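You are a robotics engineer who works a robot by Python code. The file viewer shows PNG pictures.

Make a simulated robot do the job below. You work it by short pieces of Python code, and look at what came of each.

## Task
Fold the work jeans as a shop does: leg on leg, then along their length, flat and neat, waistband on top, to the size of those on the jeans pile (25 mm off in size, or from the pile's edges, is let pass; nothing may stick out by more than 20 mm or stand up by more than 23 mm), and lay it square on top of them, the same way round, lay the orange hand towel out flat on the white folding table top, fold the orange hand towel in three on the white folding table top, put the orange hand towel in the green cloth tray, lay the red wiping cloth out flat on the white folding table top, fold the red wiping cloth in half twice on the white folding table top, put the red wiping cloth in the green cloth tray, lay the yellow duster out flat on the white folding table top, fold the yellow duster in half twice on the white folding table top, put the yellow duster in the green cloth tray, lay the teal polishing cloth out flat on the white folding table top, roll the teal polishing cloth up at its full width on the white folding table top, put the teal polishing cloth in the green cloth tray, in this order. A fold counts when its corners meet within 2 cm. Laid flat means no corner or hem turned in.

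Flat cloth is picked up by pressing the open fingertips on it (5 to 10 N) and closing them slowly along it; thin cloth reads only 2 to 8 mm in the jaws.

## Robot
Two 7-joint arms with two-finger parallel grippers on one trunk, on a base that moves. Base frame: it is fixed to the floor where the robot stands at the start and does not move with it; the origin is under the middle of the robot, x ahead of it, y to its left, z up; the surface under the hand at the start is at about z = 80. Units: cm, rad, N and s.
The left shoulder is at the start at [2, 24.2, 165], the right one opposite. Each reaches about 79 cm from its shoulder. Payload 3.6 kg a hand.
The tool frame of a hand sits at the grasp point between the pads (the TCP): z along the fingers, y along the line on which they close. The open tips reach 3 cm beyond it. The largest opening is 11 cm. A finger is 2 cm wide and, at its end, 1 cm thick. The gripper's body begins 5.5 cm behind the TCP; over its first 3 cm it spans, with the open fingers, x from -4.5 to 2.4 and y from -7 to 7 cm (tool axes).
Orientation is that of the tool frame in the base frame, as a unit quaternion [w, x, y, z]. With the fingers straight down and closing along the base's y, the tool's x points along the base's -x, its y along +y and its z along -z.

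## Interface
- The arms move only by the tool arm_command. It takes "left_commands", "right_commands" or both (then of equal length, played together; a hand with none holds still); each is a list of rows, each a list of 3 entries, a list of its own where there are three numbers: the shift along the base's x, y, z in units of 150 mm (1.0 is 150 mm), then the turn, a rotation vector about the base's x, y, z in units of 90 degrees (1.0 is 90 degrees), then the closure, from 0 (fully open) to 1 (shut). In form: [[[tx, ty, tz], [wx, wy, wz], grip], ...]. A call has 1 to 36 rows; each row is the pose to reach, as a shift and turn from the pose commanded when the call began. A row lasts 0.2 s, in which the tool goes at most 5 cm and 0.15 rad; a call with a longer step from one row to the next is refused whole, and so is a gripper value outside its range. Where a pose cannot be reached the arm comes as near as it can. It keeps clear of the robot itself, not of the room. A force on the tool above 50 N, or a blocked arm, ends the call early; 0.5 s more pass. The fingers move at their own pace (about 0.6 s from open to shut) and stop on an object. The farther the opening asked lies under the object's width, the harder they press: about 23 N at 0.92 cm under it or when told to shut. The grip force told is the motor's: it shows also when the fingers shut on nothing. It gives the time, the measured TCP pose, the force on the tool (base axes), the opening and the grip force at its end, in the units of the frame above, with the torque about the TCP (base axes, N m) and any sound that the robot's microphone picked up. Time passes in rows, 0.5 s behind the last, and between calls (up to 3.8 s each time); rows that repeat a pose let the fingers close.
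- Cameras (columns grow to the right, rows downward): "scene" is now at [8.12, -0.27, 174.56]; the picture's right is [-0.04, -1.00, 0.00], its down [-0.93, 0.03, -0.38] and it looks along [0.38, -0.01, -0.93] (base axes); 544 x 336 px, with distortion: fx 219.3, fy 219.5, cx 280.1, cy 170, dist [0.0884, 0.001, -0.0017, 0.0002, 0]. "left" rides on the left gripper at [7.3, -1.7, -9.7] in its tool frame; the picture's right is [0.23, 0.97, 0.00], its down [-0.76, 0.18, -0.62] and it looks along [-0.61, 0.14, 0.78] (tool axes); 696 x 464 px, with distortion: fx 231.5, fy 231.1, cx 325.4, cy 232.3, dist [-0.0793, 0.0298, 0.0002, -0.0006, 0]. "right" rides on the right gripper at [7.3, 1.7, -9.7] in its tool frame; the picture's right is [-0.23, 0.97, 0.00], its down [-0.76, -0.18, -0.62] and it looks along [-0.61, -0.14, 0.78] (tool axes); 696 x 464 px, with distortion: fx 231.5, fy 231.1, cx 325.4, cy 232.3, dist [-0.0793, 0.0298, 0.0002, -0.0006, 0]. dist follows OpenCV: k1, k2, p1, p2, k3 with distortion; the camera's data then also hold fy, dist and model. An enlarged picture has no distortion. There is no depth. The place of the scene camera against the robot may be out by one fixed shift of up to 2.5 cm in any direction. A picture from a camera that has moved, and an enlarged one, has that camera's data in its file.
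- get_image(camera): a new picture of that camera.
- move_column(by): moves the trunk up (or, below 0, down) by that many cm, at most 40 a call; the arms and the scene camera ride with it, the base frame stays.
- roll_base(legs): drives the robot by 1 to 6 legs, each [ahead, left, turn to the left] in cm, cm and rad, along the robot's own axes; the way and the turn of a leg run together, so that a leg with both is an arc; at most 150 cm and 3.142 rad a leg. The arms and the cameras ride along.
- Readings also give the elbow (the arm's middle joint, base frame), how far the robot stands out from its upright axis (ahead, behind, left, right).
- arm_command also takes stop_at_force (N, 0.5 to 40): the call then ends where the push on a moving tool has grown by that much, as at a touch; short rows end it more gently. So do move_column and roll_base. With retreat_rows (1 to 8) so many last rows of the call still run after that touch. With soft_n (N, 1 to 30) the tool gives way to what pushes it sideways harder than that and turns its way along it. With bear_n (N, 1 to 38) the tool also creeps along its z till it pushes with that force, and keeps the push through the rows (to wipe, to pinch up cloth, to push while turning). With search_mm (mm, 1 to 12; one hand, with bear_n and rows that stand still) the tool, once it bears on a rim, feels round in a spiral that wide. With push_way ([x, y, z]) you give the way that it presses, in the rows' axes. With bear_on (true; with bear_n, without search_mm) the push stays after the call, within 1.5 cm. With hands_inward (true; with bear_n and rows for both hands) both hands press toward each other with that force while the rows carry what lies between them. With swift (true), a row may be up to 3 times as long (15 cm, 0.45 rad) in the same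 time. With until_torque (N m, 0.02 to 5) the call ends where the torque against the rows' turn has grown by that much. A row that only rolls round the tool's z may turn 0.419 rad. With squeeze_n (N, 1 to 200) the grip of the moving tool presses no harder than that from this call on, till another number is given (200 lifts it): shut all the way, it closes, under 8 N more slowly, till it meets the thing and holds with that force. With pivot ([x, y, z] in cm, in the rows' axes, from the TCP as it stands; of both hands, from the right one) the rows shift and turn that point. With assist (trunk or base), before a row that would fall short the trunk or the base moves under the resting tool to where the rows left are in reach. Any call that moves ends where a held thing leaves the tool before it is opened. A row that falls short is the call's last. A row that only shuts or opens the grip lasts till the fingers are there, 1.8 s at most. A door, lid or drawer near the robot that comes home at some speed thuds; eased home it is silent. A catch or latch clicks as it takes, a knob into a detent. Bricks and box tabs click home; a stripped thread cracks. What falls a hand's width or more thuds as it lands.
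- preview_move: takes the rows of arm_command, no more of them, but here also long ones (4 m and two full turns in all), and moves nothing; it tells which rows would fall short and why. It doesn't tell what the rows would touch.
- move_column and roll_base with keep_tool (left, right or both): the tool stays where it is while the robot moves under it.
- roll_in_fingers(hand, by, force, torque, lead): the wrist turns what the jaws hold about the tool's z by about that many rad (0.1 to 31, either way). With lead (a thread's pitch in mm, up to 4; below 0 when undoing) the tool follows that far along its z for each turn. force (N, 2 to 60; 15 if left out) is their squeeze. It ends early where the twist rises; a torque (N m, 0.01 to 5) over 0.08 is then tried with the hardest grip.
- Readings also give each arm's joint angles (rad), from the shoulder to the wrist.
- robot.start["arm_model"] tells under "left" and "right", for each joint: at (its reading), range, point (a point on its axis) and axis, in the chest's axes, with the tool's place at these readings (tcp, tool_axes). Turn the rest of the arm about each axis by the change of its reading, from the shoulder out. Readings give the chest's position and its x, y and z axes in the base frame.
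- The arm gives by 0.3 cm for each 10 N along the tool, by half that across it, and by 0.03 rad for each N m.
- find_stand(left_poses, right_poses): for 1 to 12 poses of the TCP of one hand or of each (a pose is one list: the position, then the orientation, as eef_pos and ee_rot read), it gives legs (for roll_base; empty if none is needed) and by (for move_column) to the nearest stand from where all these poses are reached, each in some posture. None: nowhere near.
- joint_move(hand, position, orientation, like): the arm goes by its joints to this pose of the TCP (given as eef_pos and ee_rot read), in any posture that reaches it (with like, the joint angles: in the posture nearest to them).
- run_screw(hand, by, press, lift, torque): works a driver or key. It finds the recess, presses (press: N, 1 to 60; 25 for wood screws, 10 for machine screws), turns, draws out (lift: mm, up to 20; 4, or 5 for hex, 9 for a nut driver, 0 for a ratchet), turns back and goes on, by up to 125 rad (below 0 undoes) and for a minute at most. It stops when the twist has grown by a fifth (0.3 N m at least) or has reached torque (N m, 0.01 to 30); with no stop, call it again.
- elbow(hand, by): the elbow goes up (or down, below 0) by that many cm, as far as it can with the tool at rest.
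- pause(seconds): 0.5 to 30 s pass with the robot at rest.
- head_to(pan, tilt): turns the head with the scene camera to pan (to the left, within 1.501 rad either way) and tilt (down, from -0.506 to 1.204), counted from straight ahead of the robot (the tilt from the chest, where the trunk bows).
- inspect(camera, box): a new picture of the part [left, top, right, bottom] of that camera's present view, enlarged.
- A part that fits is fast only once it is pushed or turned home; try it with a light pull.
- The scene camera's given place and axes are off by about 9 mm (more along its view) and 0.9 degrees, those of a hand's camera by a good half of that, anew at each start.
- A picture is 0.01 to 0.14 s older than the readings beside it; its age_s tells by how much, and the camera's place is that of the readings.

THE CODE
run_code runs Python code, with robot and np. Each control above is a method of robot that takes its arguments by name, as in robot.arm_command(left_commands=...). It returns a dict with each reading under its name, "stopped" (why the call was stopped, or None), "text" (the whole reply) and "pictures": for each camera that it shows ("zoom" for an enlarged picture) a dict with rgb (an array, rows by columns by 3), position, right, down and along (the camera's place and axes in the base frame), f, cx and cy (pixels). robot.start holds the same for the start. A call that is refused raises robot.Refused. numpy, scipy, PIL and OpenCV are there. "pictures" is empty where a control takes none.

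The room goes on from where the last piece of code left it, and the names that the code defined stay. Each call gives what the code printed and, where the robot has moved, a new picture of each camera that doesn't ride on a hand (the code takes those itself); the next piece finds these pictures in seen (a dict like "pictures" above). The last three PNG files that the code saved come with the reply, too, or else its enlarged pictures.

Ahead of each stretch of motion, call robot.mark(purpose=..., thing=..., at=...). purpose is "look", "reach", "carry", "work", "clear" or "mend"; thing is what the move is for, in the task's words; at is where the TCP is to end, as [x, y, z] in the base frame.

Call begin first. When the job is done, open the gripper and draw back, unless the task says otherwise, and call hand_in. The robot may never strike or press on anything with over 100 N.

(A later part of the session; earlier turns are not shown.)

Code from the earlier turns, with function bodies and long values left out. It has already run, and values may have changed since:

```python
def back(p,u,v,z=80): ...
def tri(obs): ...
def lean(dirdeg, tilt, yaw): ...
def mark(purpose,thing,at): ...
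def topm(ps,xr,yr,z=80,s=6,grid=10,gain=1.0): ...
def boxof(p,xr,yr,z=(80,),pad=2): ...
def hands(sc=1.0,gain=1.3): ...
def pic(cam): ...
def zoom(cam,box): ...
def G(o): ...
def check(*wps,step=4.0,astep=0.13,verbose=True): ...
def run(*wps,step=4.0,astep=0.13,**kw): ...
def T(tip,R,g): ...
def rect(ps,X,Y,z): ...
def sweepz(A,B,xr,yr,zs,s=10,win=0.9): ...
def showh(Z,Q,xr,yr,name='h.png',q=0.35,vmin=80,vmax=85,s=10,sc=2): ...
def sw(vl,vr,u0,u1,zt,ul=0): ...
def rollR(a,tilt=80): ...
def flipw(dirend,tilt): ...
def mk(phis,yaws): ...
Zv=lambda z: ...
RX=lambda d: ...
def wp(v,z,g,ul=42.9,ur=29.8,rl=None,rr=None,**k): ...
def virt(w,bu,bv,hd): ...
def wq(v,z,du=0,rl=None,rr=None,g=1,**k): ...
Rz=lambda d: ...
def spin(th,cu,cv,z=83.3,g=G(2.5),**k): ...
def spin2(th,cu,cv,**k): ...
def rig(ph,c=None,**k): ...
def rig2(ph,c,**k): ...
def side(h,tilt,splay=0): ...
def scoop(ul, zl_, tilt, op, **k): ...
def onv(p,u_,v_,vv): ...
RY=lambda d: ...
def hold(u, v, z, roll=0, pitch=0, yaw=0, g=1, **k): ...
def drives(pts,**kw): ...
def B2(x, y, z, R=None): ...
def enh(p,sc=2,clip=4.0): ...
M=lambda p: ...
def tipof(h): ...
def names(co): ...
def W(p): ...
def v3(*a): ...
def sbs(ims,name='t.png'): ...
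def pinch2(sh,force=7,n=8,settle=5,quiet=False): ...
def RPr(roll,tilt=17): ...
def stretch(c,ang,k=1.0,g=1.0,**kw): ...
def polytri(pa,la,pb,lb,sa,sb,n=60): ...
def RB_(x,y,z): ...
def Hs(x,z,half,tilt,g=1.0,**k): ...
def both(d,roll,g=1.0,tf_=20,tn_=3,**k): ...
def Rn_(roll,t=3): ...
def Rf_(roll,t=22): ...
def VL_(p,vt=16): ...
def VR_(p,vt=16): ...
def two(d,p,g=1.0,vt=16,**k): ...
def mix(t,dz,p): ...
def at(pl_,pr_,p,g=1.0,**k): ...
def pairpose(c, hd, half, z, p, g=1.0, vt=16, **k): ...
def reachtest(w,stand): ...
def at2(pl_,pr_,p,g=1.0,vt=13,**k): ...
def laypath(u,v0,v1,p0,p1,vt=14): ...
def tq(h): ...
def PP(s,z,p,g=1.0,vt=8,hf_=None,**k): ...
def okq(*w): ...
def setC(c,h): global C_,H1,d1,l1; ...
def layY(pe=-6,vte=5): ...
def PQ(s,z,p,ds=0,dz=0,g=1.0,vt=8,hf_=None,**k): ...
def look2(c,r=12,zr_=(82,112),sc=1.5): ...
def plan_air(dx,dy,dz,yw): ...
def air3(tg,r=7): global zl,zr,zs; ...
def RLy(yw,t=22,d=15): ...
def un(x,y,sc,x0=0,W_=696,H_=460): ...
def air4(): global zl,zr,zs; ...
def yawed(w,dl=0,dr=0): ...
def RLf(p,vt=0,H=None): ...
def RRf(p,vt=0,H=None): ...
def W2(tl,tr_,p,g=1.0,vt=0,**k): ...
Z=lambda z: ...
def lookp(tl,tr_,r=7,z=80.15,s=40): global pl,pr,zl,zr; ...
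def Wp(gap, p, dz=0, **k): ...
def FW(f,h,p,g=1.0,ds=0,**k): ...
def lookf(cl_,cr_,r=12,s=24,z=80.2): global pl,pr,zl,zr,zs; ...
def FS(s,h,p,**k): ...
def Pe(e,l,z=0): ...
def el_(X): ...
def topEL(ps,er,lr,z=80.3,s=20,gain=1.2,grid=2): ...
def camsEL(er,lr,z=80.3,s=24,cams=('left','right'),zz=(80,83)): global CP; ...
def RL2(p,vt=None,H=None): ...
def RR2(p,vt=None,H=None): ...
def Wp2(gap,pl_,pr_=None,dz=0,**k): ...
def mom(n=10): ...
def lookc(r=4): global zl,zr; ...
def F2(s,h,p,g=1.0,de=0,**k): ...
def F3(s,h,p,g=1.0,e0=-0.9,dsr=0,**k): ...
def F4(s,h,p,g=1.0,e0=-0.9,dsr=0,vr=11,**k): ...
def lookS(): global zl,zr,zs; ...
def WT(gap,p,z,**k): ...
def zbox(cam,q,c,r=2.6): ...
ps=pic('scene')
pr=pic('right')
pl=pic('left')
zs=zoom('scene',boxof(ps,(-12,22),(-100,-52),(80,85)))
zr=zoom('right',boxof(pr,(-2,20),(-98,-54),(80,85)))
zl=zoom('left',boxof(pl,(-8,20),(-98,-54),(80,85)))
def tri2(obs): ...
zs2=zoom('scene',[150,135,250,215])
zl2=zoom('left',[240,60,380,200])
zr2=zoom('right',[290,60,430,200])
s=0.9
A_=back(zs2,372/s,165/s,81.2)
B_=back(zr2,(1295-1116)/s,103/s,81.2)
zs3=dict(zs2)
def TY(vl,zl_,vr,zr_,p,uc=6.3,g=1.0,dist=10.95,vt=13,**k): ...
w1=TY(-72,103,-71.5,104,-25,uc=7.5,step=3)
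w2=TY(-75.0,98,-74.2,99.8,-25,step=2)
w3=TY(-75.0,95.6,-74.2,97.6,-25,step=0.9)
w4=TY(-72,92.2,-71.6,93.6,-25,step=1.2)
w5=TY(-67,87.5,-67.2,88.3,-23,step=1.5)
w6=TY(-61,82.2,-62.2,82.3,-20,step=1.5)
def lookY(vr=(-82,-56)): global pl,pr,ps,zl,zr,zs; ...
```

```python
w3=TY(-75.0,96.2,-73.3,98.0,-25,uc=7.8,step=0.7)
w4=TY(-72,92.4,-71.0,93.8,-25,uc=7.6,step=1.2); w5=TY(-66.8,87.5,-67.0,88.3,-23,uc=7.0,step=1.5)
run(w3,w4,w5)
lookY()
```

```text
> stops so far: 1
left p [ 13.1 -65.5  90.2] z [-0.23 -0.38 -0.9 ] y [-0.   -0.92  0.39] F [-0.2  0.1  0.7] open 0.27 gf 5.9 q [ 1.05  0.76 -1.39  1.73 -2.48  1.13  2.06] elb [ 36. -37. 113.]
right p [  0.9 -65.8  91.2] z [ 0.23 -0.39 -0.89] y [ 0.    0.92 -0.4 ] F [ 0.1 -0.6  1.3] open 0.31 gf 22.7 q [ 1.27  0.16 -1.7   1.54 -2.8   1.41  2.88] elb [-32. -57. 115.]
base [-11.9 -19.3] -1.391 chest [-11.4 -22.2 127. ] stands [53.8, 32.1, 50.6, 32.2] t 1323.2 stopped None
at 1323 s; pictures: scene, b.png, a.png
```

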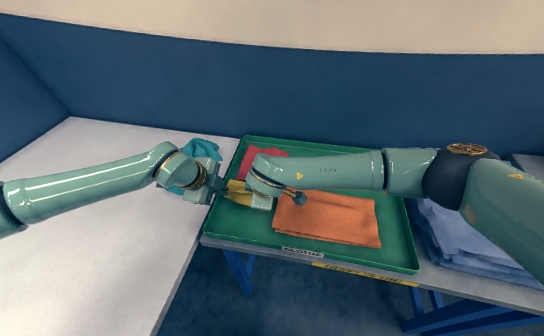

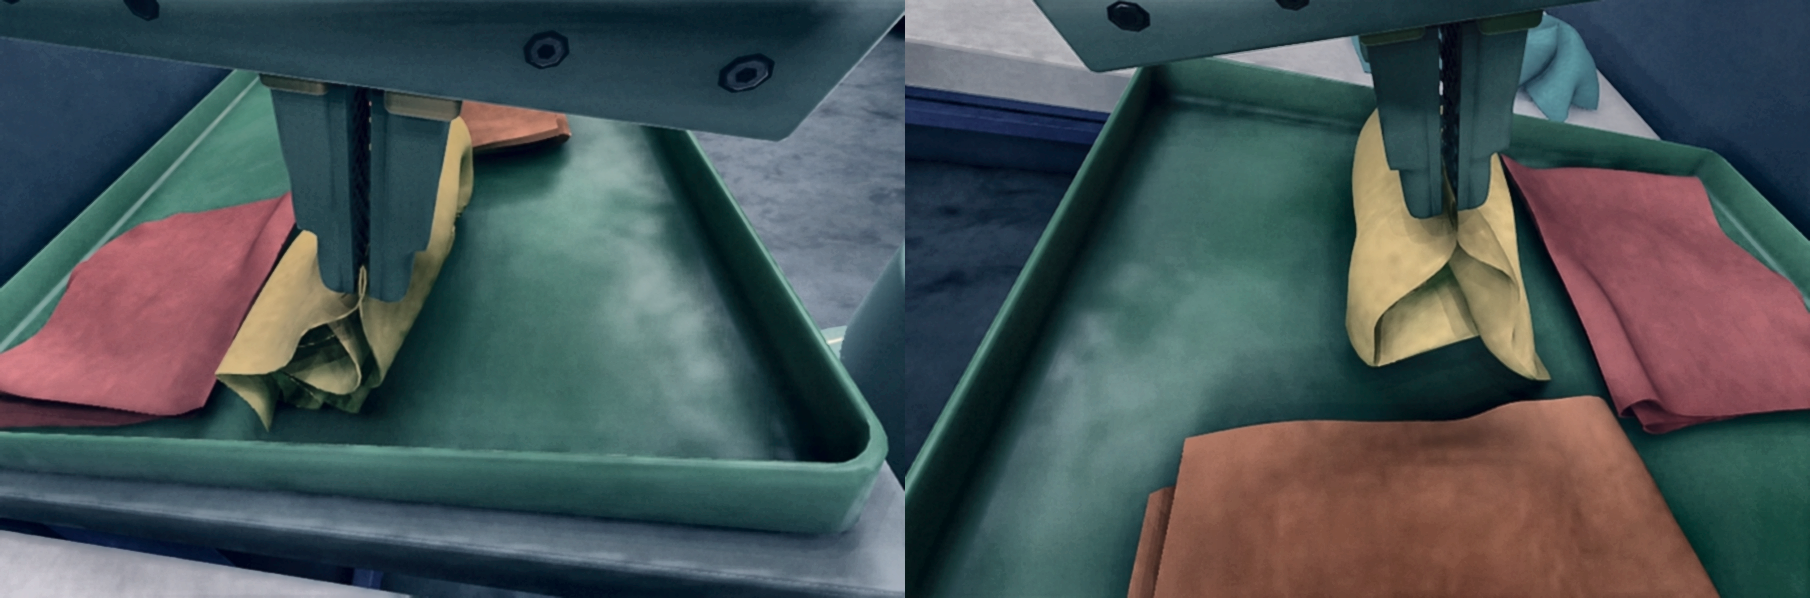

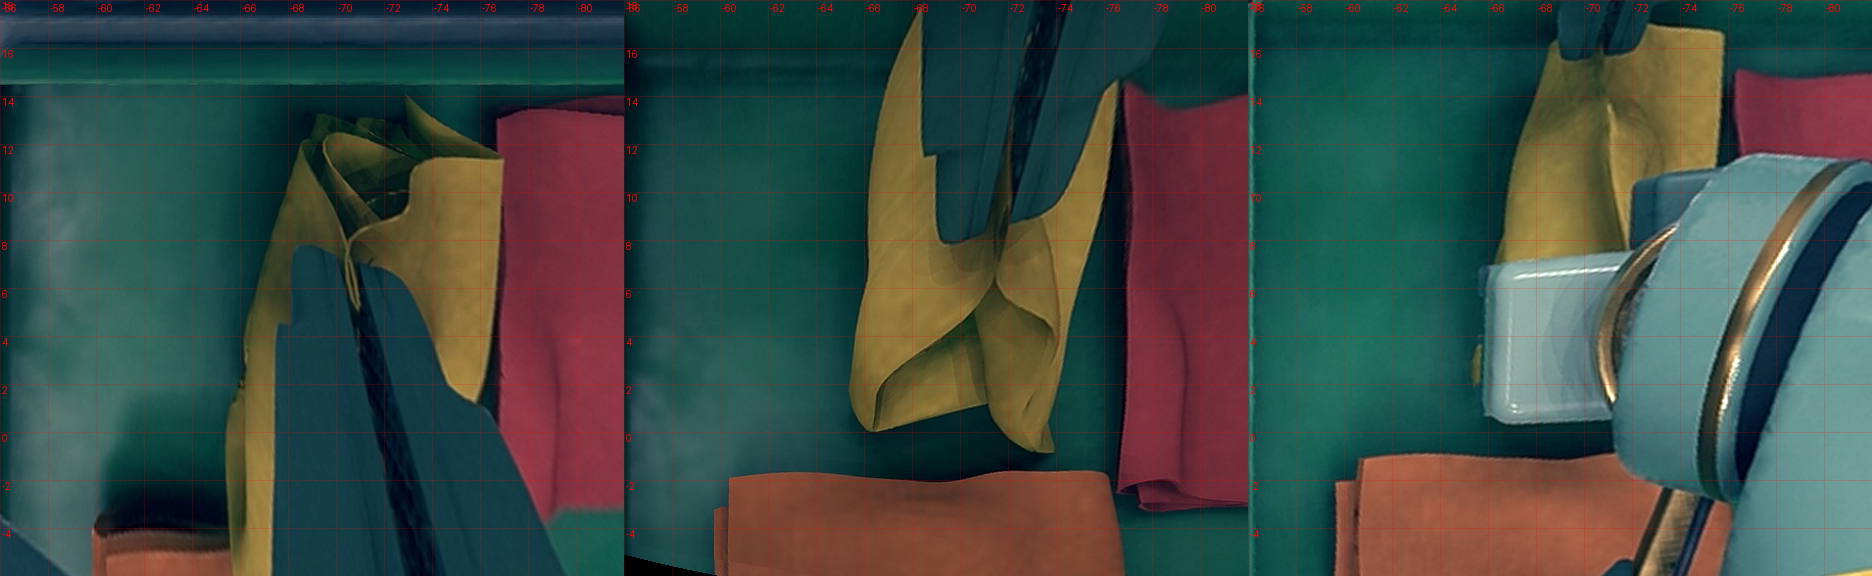

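```python
zl=zoom('left',boxof(pl,(10,15),(-78,-66),(80,87))); zr=zoom('right',boxof(pr,(-2,2),(-76,-63),(80,87)))
sbs([enh(zl,1.4,4).rotate(180),enh(zr,1.4,3).rotate(180)],'b.png')
```

```text
at 1323 s; pictures: b.png
```

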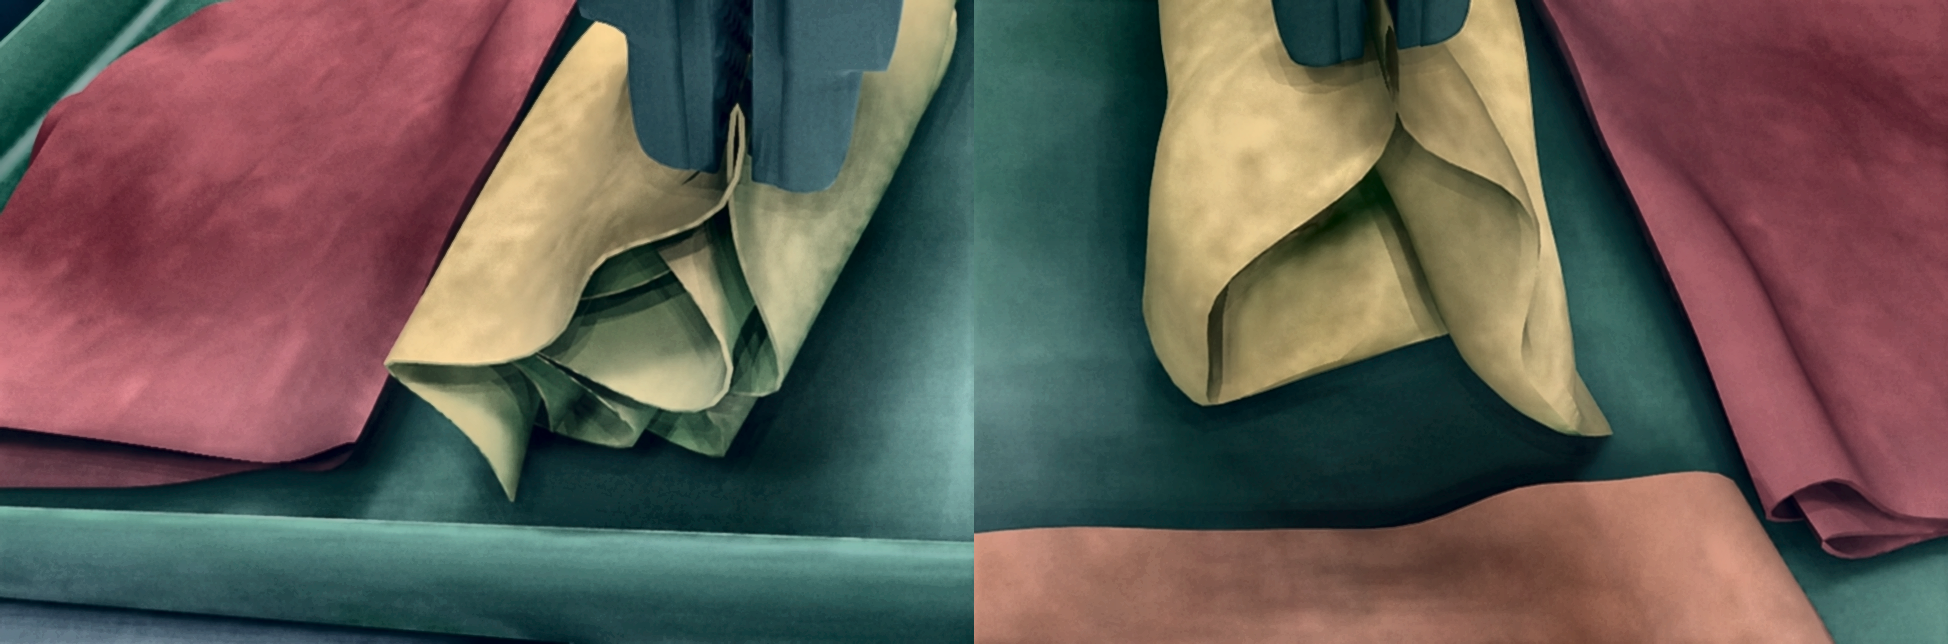

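```python
mark('mend','yellow duster',v3(13,-61.5,92.5))
w=TY(-63.0,90.3,-64.0,88.8,-12,uc=7.0,step=1.0)
run(w)
lookY((-80,-54))
zl=zoom('left',boxof(pl,(10,15),(-78,-62),(80,88))); zr=zoom('right',boxof(pr,(-2,2),(-77,-61),(80,88)))
sbs([enh(zl,1.4,4).rotate(180),enh(zr,1.4,3).rotate(180)],'b.png')
```

```text
> stops so far: 1
left p [ 13.  -62.5  93. ] z [-0.22 -0.21 -0.95] y [ 0.   -0.98  0.21] F [-0.5  0.2 -0.1] open 0.27 gf 6.1 q [ 1.15  0.78 -1.41  1.79 -2.34  1.36  1.98] elb [ 36. -37. 116.]
right p [  1.  -63.5  91.7] z [ 0.23 -0.2  -0.95] y [-0.    0.98 -0.2 ] F [0.5 0.5 0.7] open 0.31 gf 23.0 q [ 1.26  0.17 -1.62  1.53 -2.59  1.44  2.77] elb [-32. -57. 115.]
base [-11.9 -19.3] -1.391 chest [-11.4 -22.3 127. ] stands [52.1, 32.1, 51.0, 32.3] t 1325.6 stopped None
at 1326 s; pictures: scene, a.png, b.png
```

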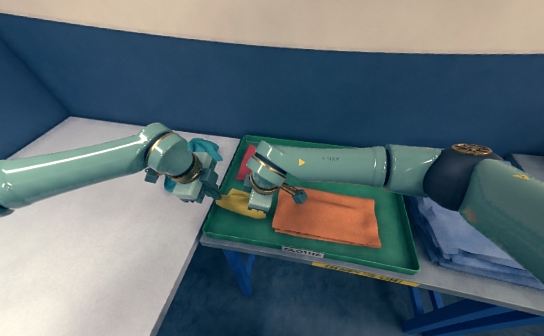

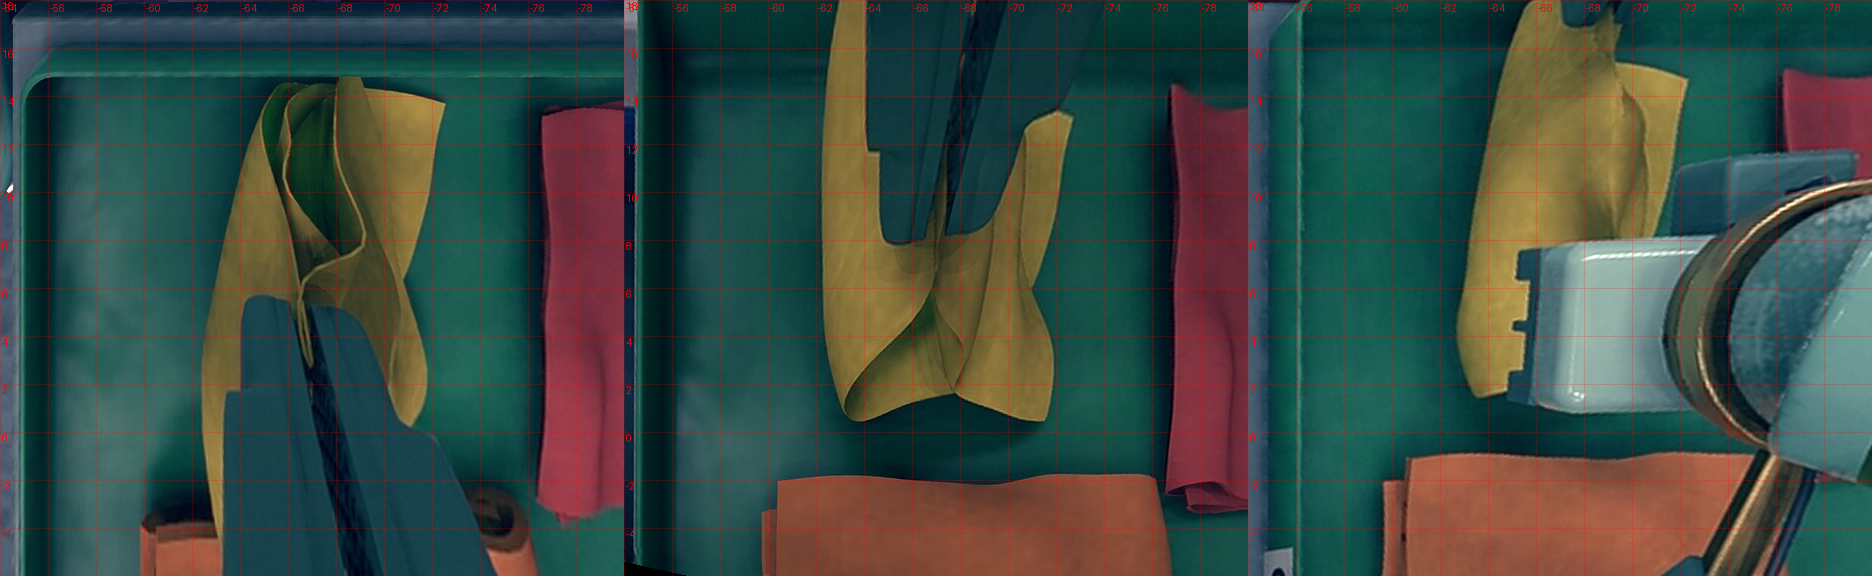

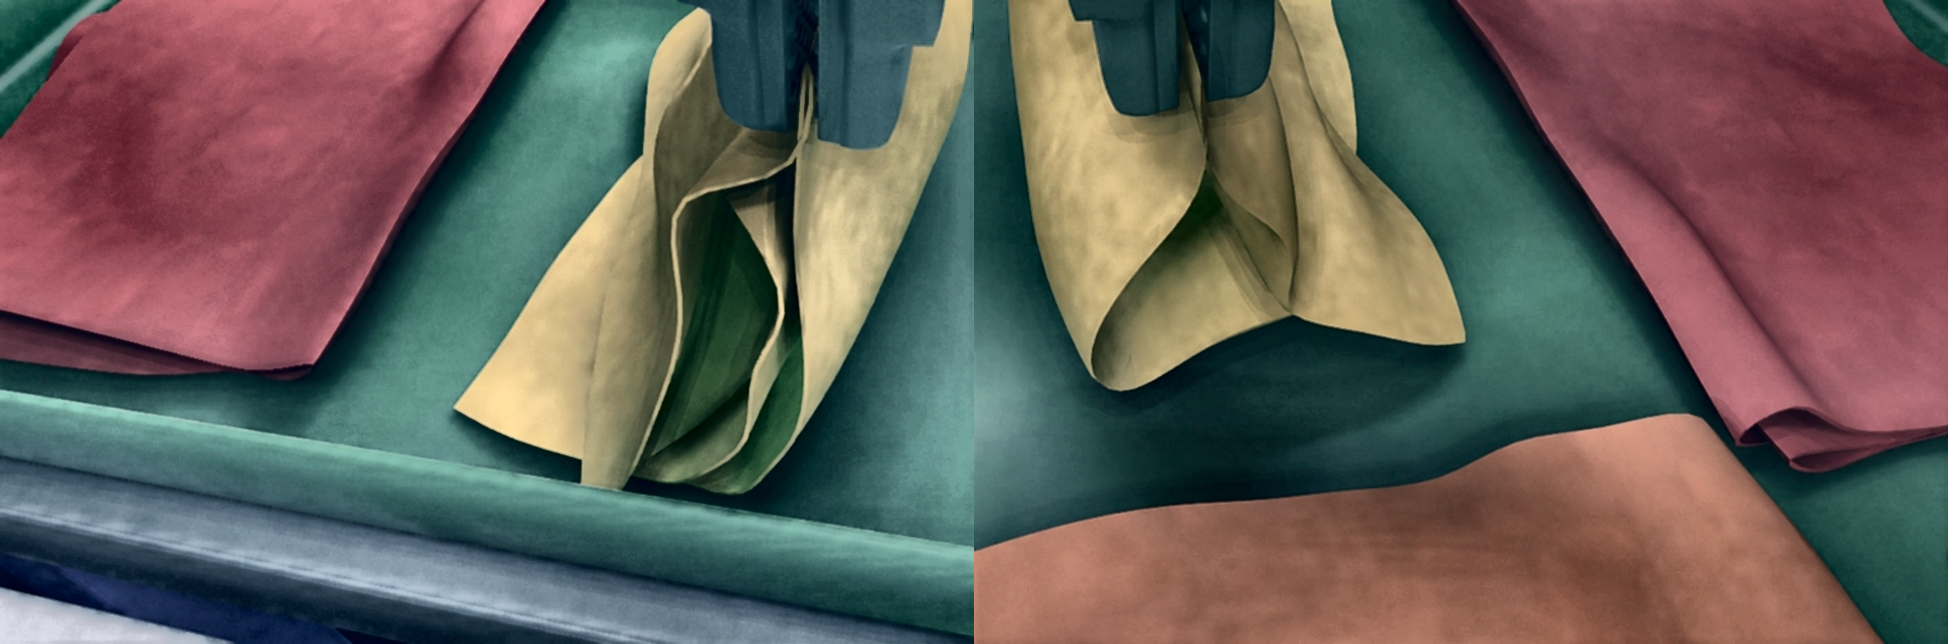

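```python
w1=TY(-67,96,-67,97,-15,uc=6.6,step=2); w2=TY(-74,100,-74,101,-20,uc=6.6,step=2.5); w3=TY(-84,99,-83.7,100.3,-22,uc=6.6,step=2.5)
w4=TY(-79,95.3,-78.8,96.6,-20,uc=6.5,step=1.2); w5=TY(-73,92.9,-73,93.8,-17,uc=6.3,step=1.2)
print(check(w1,w2,w3,w4,w5))
mark('mend','yellow duster',w3['left'][0])
run(w1,w2,w3)
lookY((-94,-70))
zl=zoom('left',boxof(pl,(10,15),(-92,-78),(80,98))); zr=zoom('right',boxof(pr,(-2,2),(-92,-78),(80,98)))
sbs([enh(zl,1.4,4).rotate(180),enh(zr,1.4,3).rotate(180)],'b.png')
```

```text
True
  > stops so far: 1
left p [ 13.  -83.  101.7] z [-0.23 -0.35 -0.91] y [-0.   -0.93  0.37] F [-1.1  0.7  0.4] open 0.27 gf 5.7 q [ 1.42  0.28 -1.33  0.83 -2.12  1.33  1.46] elb [ 24. -48. 120.]
right p [  0.5 -82.5 102.9] z [ 0.23 -0.36 -0.9 ] y [-0.    0.93 -0.37] F [ 0.7  0.3 -0.5] open 0.31 gf 22.9 q [ 1.49  0.03 -1.49  0.89 -2.35  1.34  2.24] elb [-27. -59. 122.]
base [-11.9 -19.3] -1.391 chest [-11.4 -22.2 127. ] stands [71.3, 32.1, 37.5, 29.8] t 1329.1 stopped None
at 1332 s; pictures: scene, a.png, b.png
```

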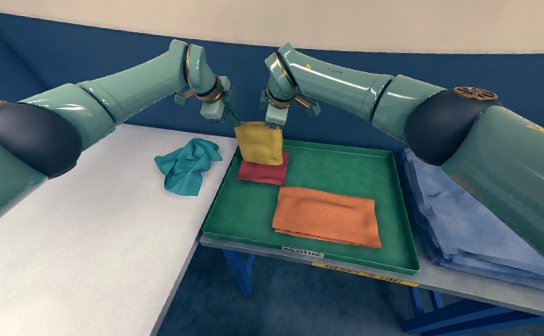

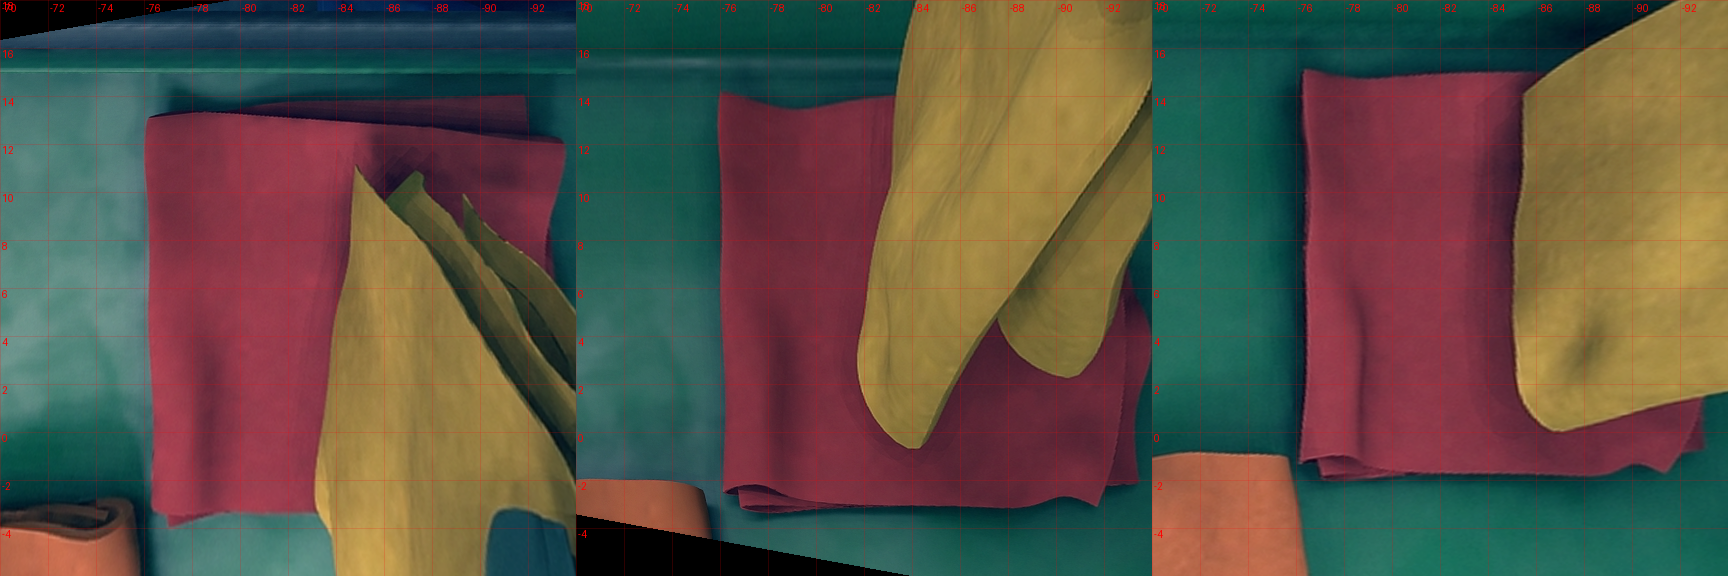

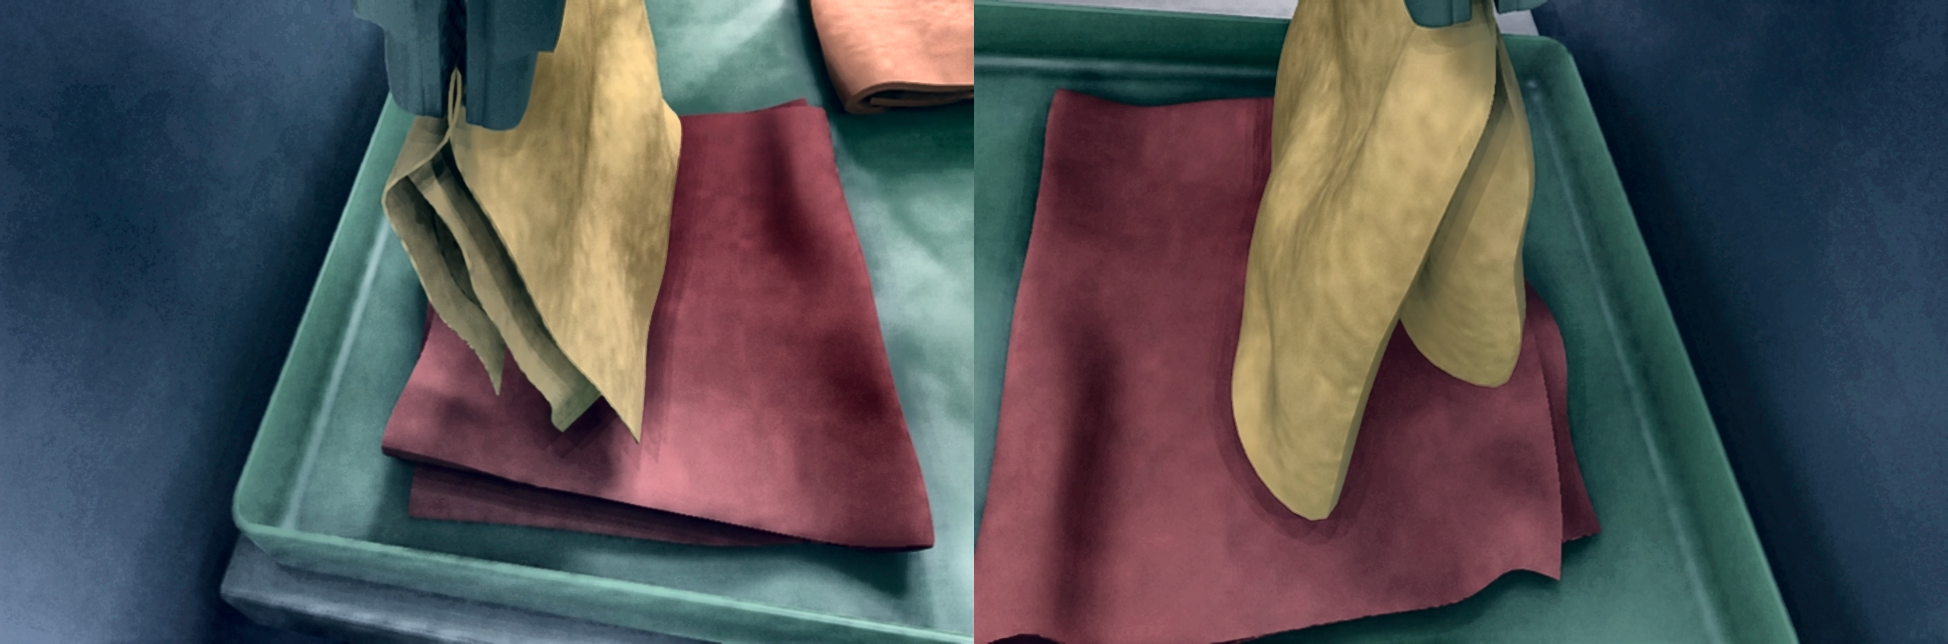

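```python
w4=TY(-81,95.7,-80.6,96.9,-18,uc=6.5,step=1.2); w5=TY(-75,93.4,-74.8,93.9,-12,uc=6.3,step=1.5); w6=TY(-70.5,91.2,-70.7,91.3,-12,uc=6.2,step=1.5)
mark('carry','yellow duster',v3(12.3,-60,85))
run(w4,w5,w6)
lookY((-86,-62))
zl=zoom('left',boxof(pl,(10,15),(-84,-68),(80,90))); zr=zoom('right',boxof(pr,(-2,2),(-84,-68),(80,90)))
sbs([enh(zl,1.4,4).rotate(180),enh(zr,1.4,3).rotate(180)],'b.png')
```

```text
> stops so far: 1
left p [ 12.4 -69.8  94.1] z [-0.22 -0.21 -0.95] y [ 0.01 -0.98  0.22] F [-0.7 -0.5 -0.6] open 0.27 gf 6.3 q [ 1.24  0.6  -1.4   1.47 -2.25  1.37  1.83] elb [ 32. -42. 116.]
right p [ -0.2 -70.   94.1] z [ 0.22 -0.2  -0.95] y [ 0.    0.98 -0.21] F [-0.7 -0.4  0. ] open 0.31 gf 23.2 q [ 1.32  0.17 -1.57  1.35 -2.46  1.42  2.57] elb [-32. -58. 117.]
base [-11.9 -19.3] -1.391 chest [-11.4 -22.3 127. ] stands [59.1, 32.1, 46.5, 32.6] t 1334.9 stopped None
at 1335 s; pictures: scene, a.png, b.png
```

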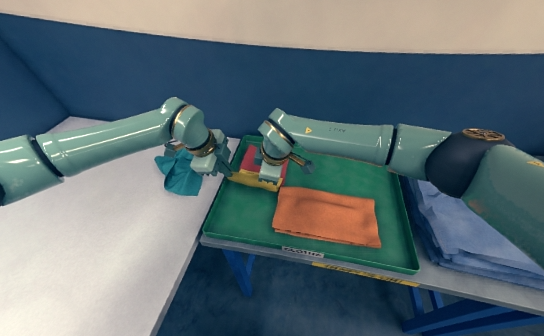

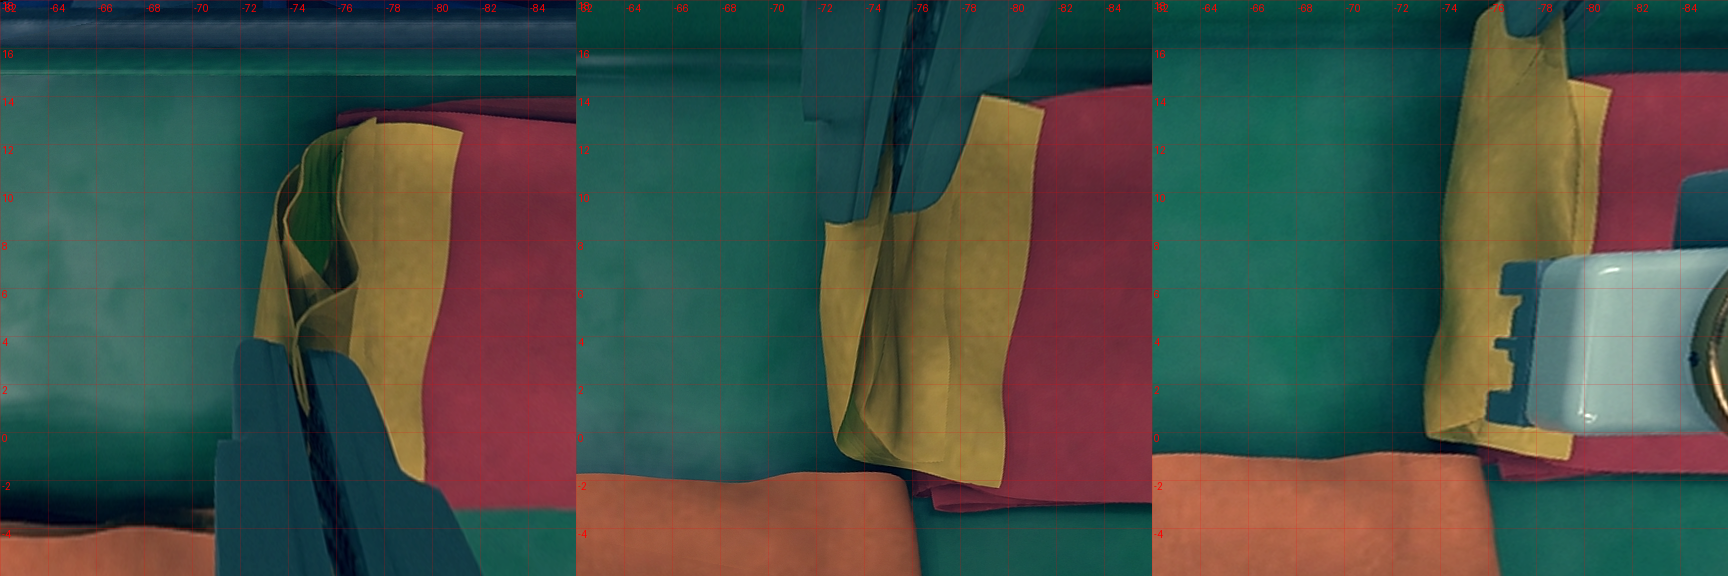

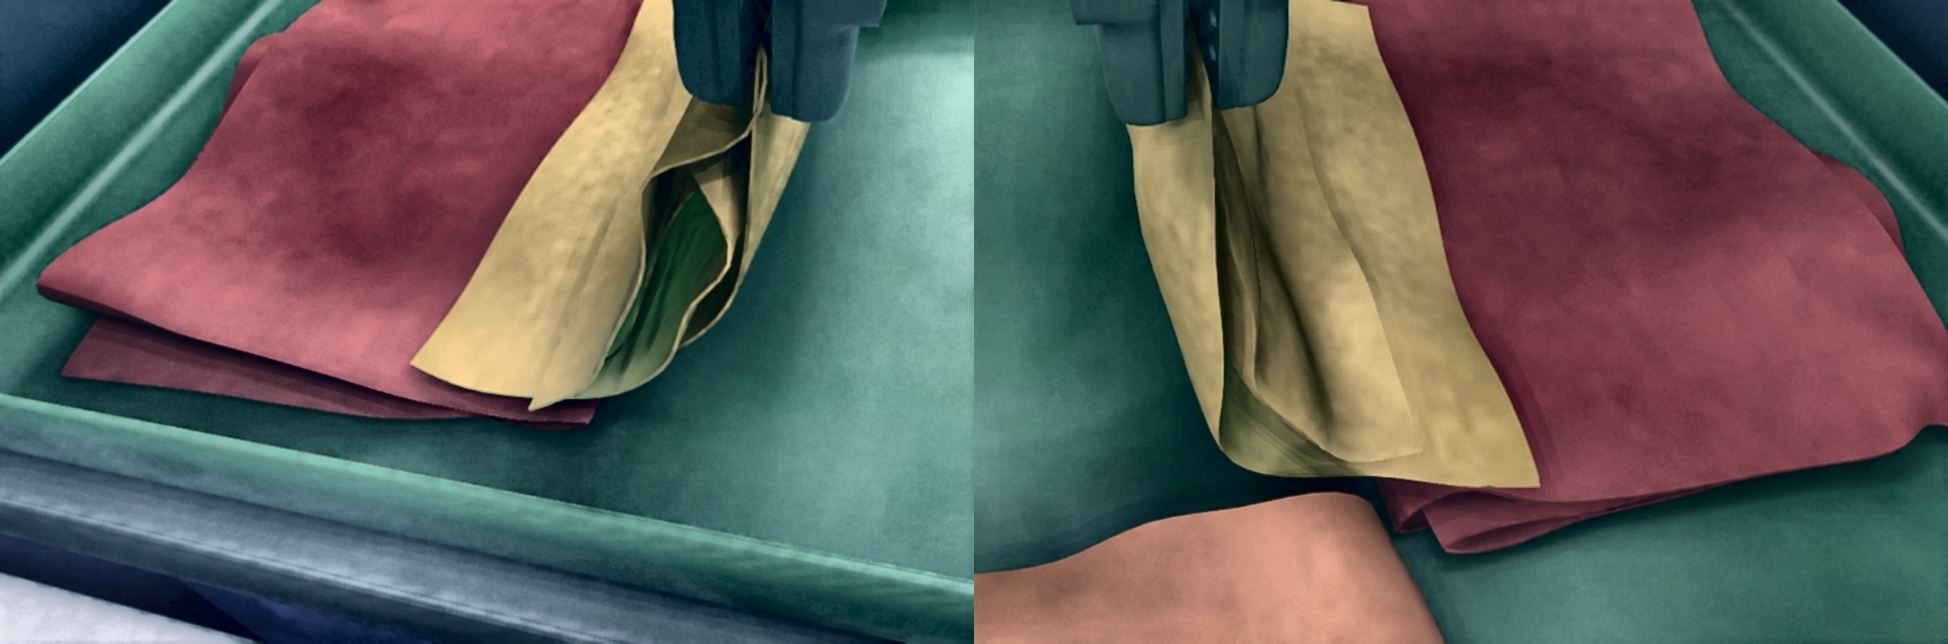

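```python
w=TY(-64.6,88.9,-65.6,89.0,-12,uc=6.4,step=1.2)
run(w)
def lookY2():
    lookY((-80,-54))
    global zl2,zr2
    zl2=zoom('left',boxof(pl,(10,15),(-79,-58),(80,87))); zr2=zoom('right',boxof(pr,(-2,2),(-79,-58),(80,87)))
    sbs([enh(zl2,1.4,4).rotate(180),enh(zr2,1.4,3).rotate(180)],'b.png')
lookY2()
```

```text
> stops so far: 1
left p [ 12.5 -64.   91.6] z [-0.22 -0.2  -0.95] y [-0.   -0.98  0.21] F [-0.8 -0.   0.9] open 0.27 gf 6.1 q [ 1.14  0.72 -1.42  1.7  -2.33  1.33  1.96] elb [ 35. -38. 115.]
right p [  0.4 -65.2  91.9] z [ 0.22 -0.2  -0.95] y [ 0.    0.98 -0.21] F [-0.1  0.6 -0.1] open 0.31 gf 23.3 q [ 1.26  0.18 -1.61  1.5  -2.57  1.44  2.72] elb [-32. -57. 115.]
base [-11.9 -19.3] -1.391 chest [-11.4 -22.3 127. ] stands [53.5, 32.1, 49.6, 32.7] t 1337.1 stopped None
at 1337 s; pictures: scene, a.png, b.png
```

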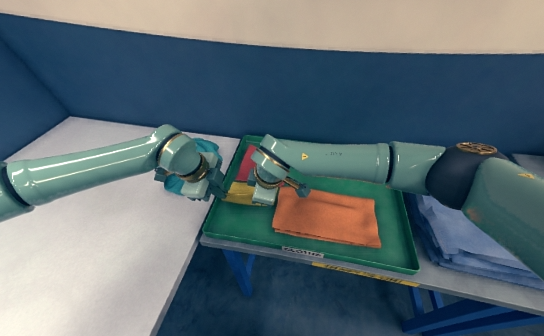

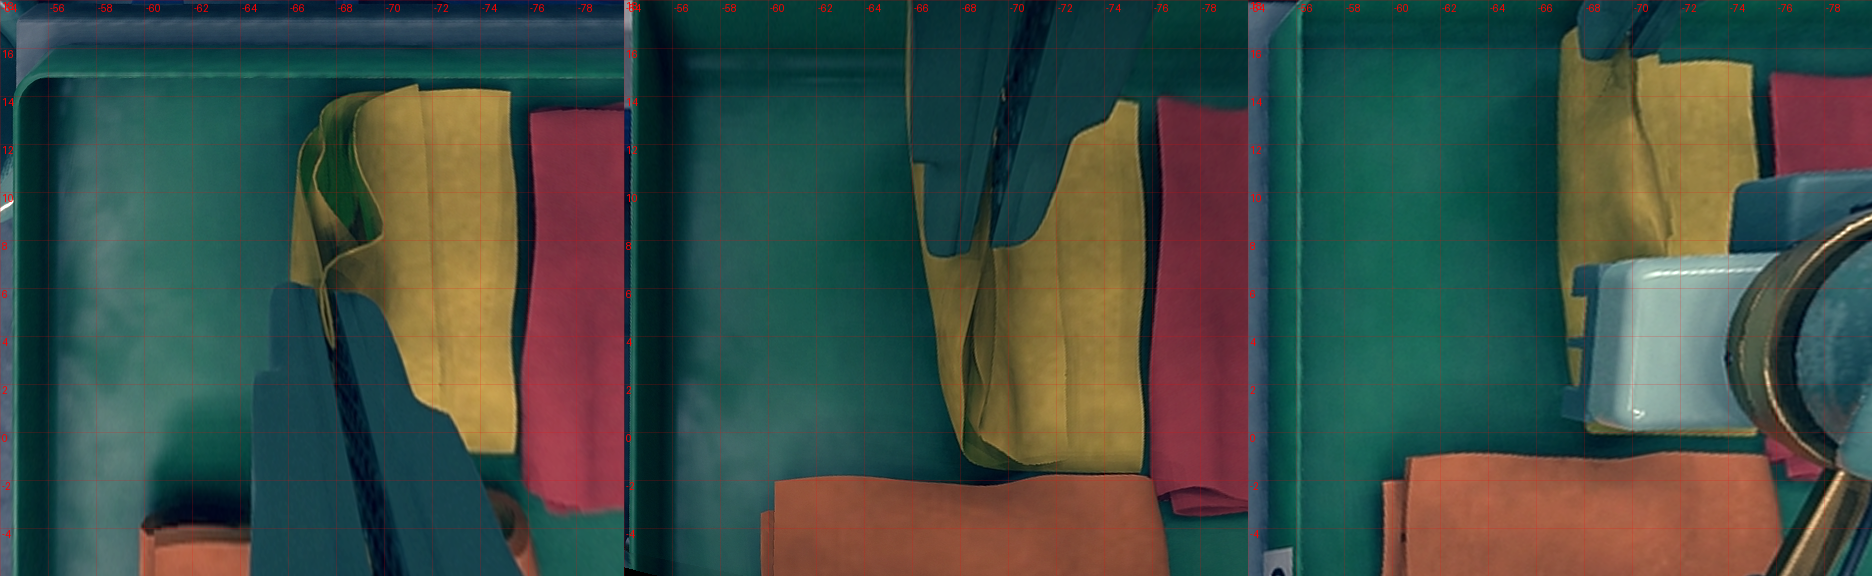

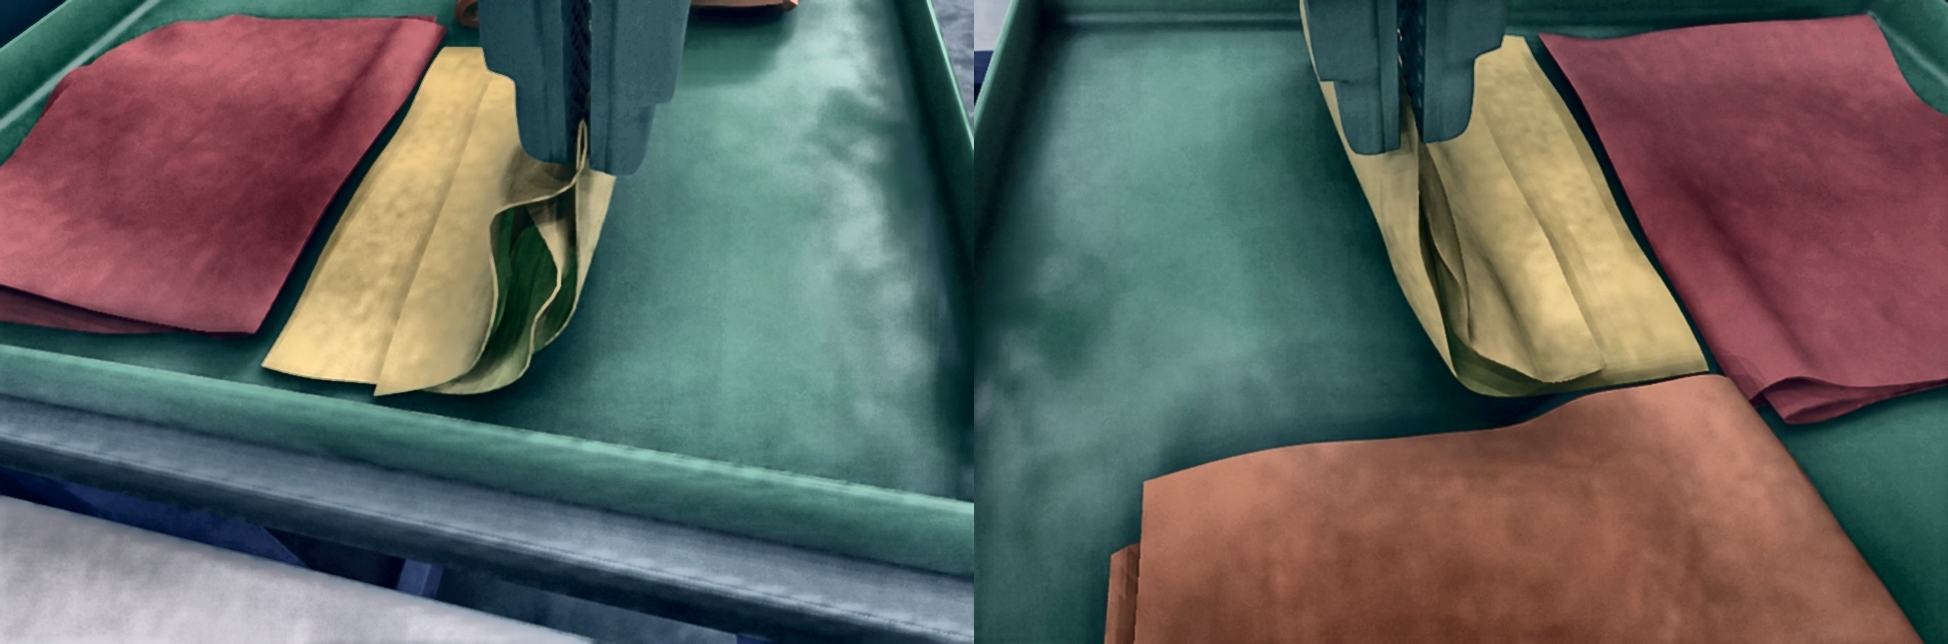

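```python
print(pl['position'],pr['position'])
b=boxof(pl,(12.5,15),(-72,-64),(80.5,90)); print(b)
ims=[zoom('left',b) for _ in range(4)]
zA=dict(ims[0]); zA['rgb']=np.mean([i['rgb'] for i in ims],0).astype(np.uint8)
g=(255*(zA['rgb']/255.)**0.6).astype(np.uint8); zB=dict(zA); zB['rgb']=g
enh(zB,2.4,4).rotate(180).save('a.png')
b=boxof(pr,(-2,1),(-74,-64),(80.5,90)); zC=zoom('right',b); zD=dict(zC); zD['rgb']=(255*(zC['rgb']/255.)**0.7).astype(np.uint8); enh(zD,2,4).rotate(180).save('b.png')
```

```text
[ 21.80664052 -61.05611153  98.774619  ] [ -9.79052575 -61.6454732   99.91078347]
[np.float64(297.93282659036885), np.float64(89.2486479127515), np.float64(458.0981959508508), np.float64(213.84249151911678)]
at 1337 s; pictures: a.png, b.png
```

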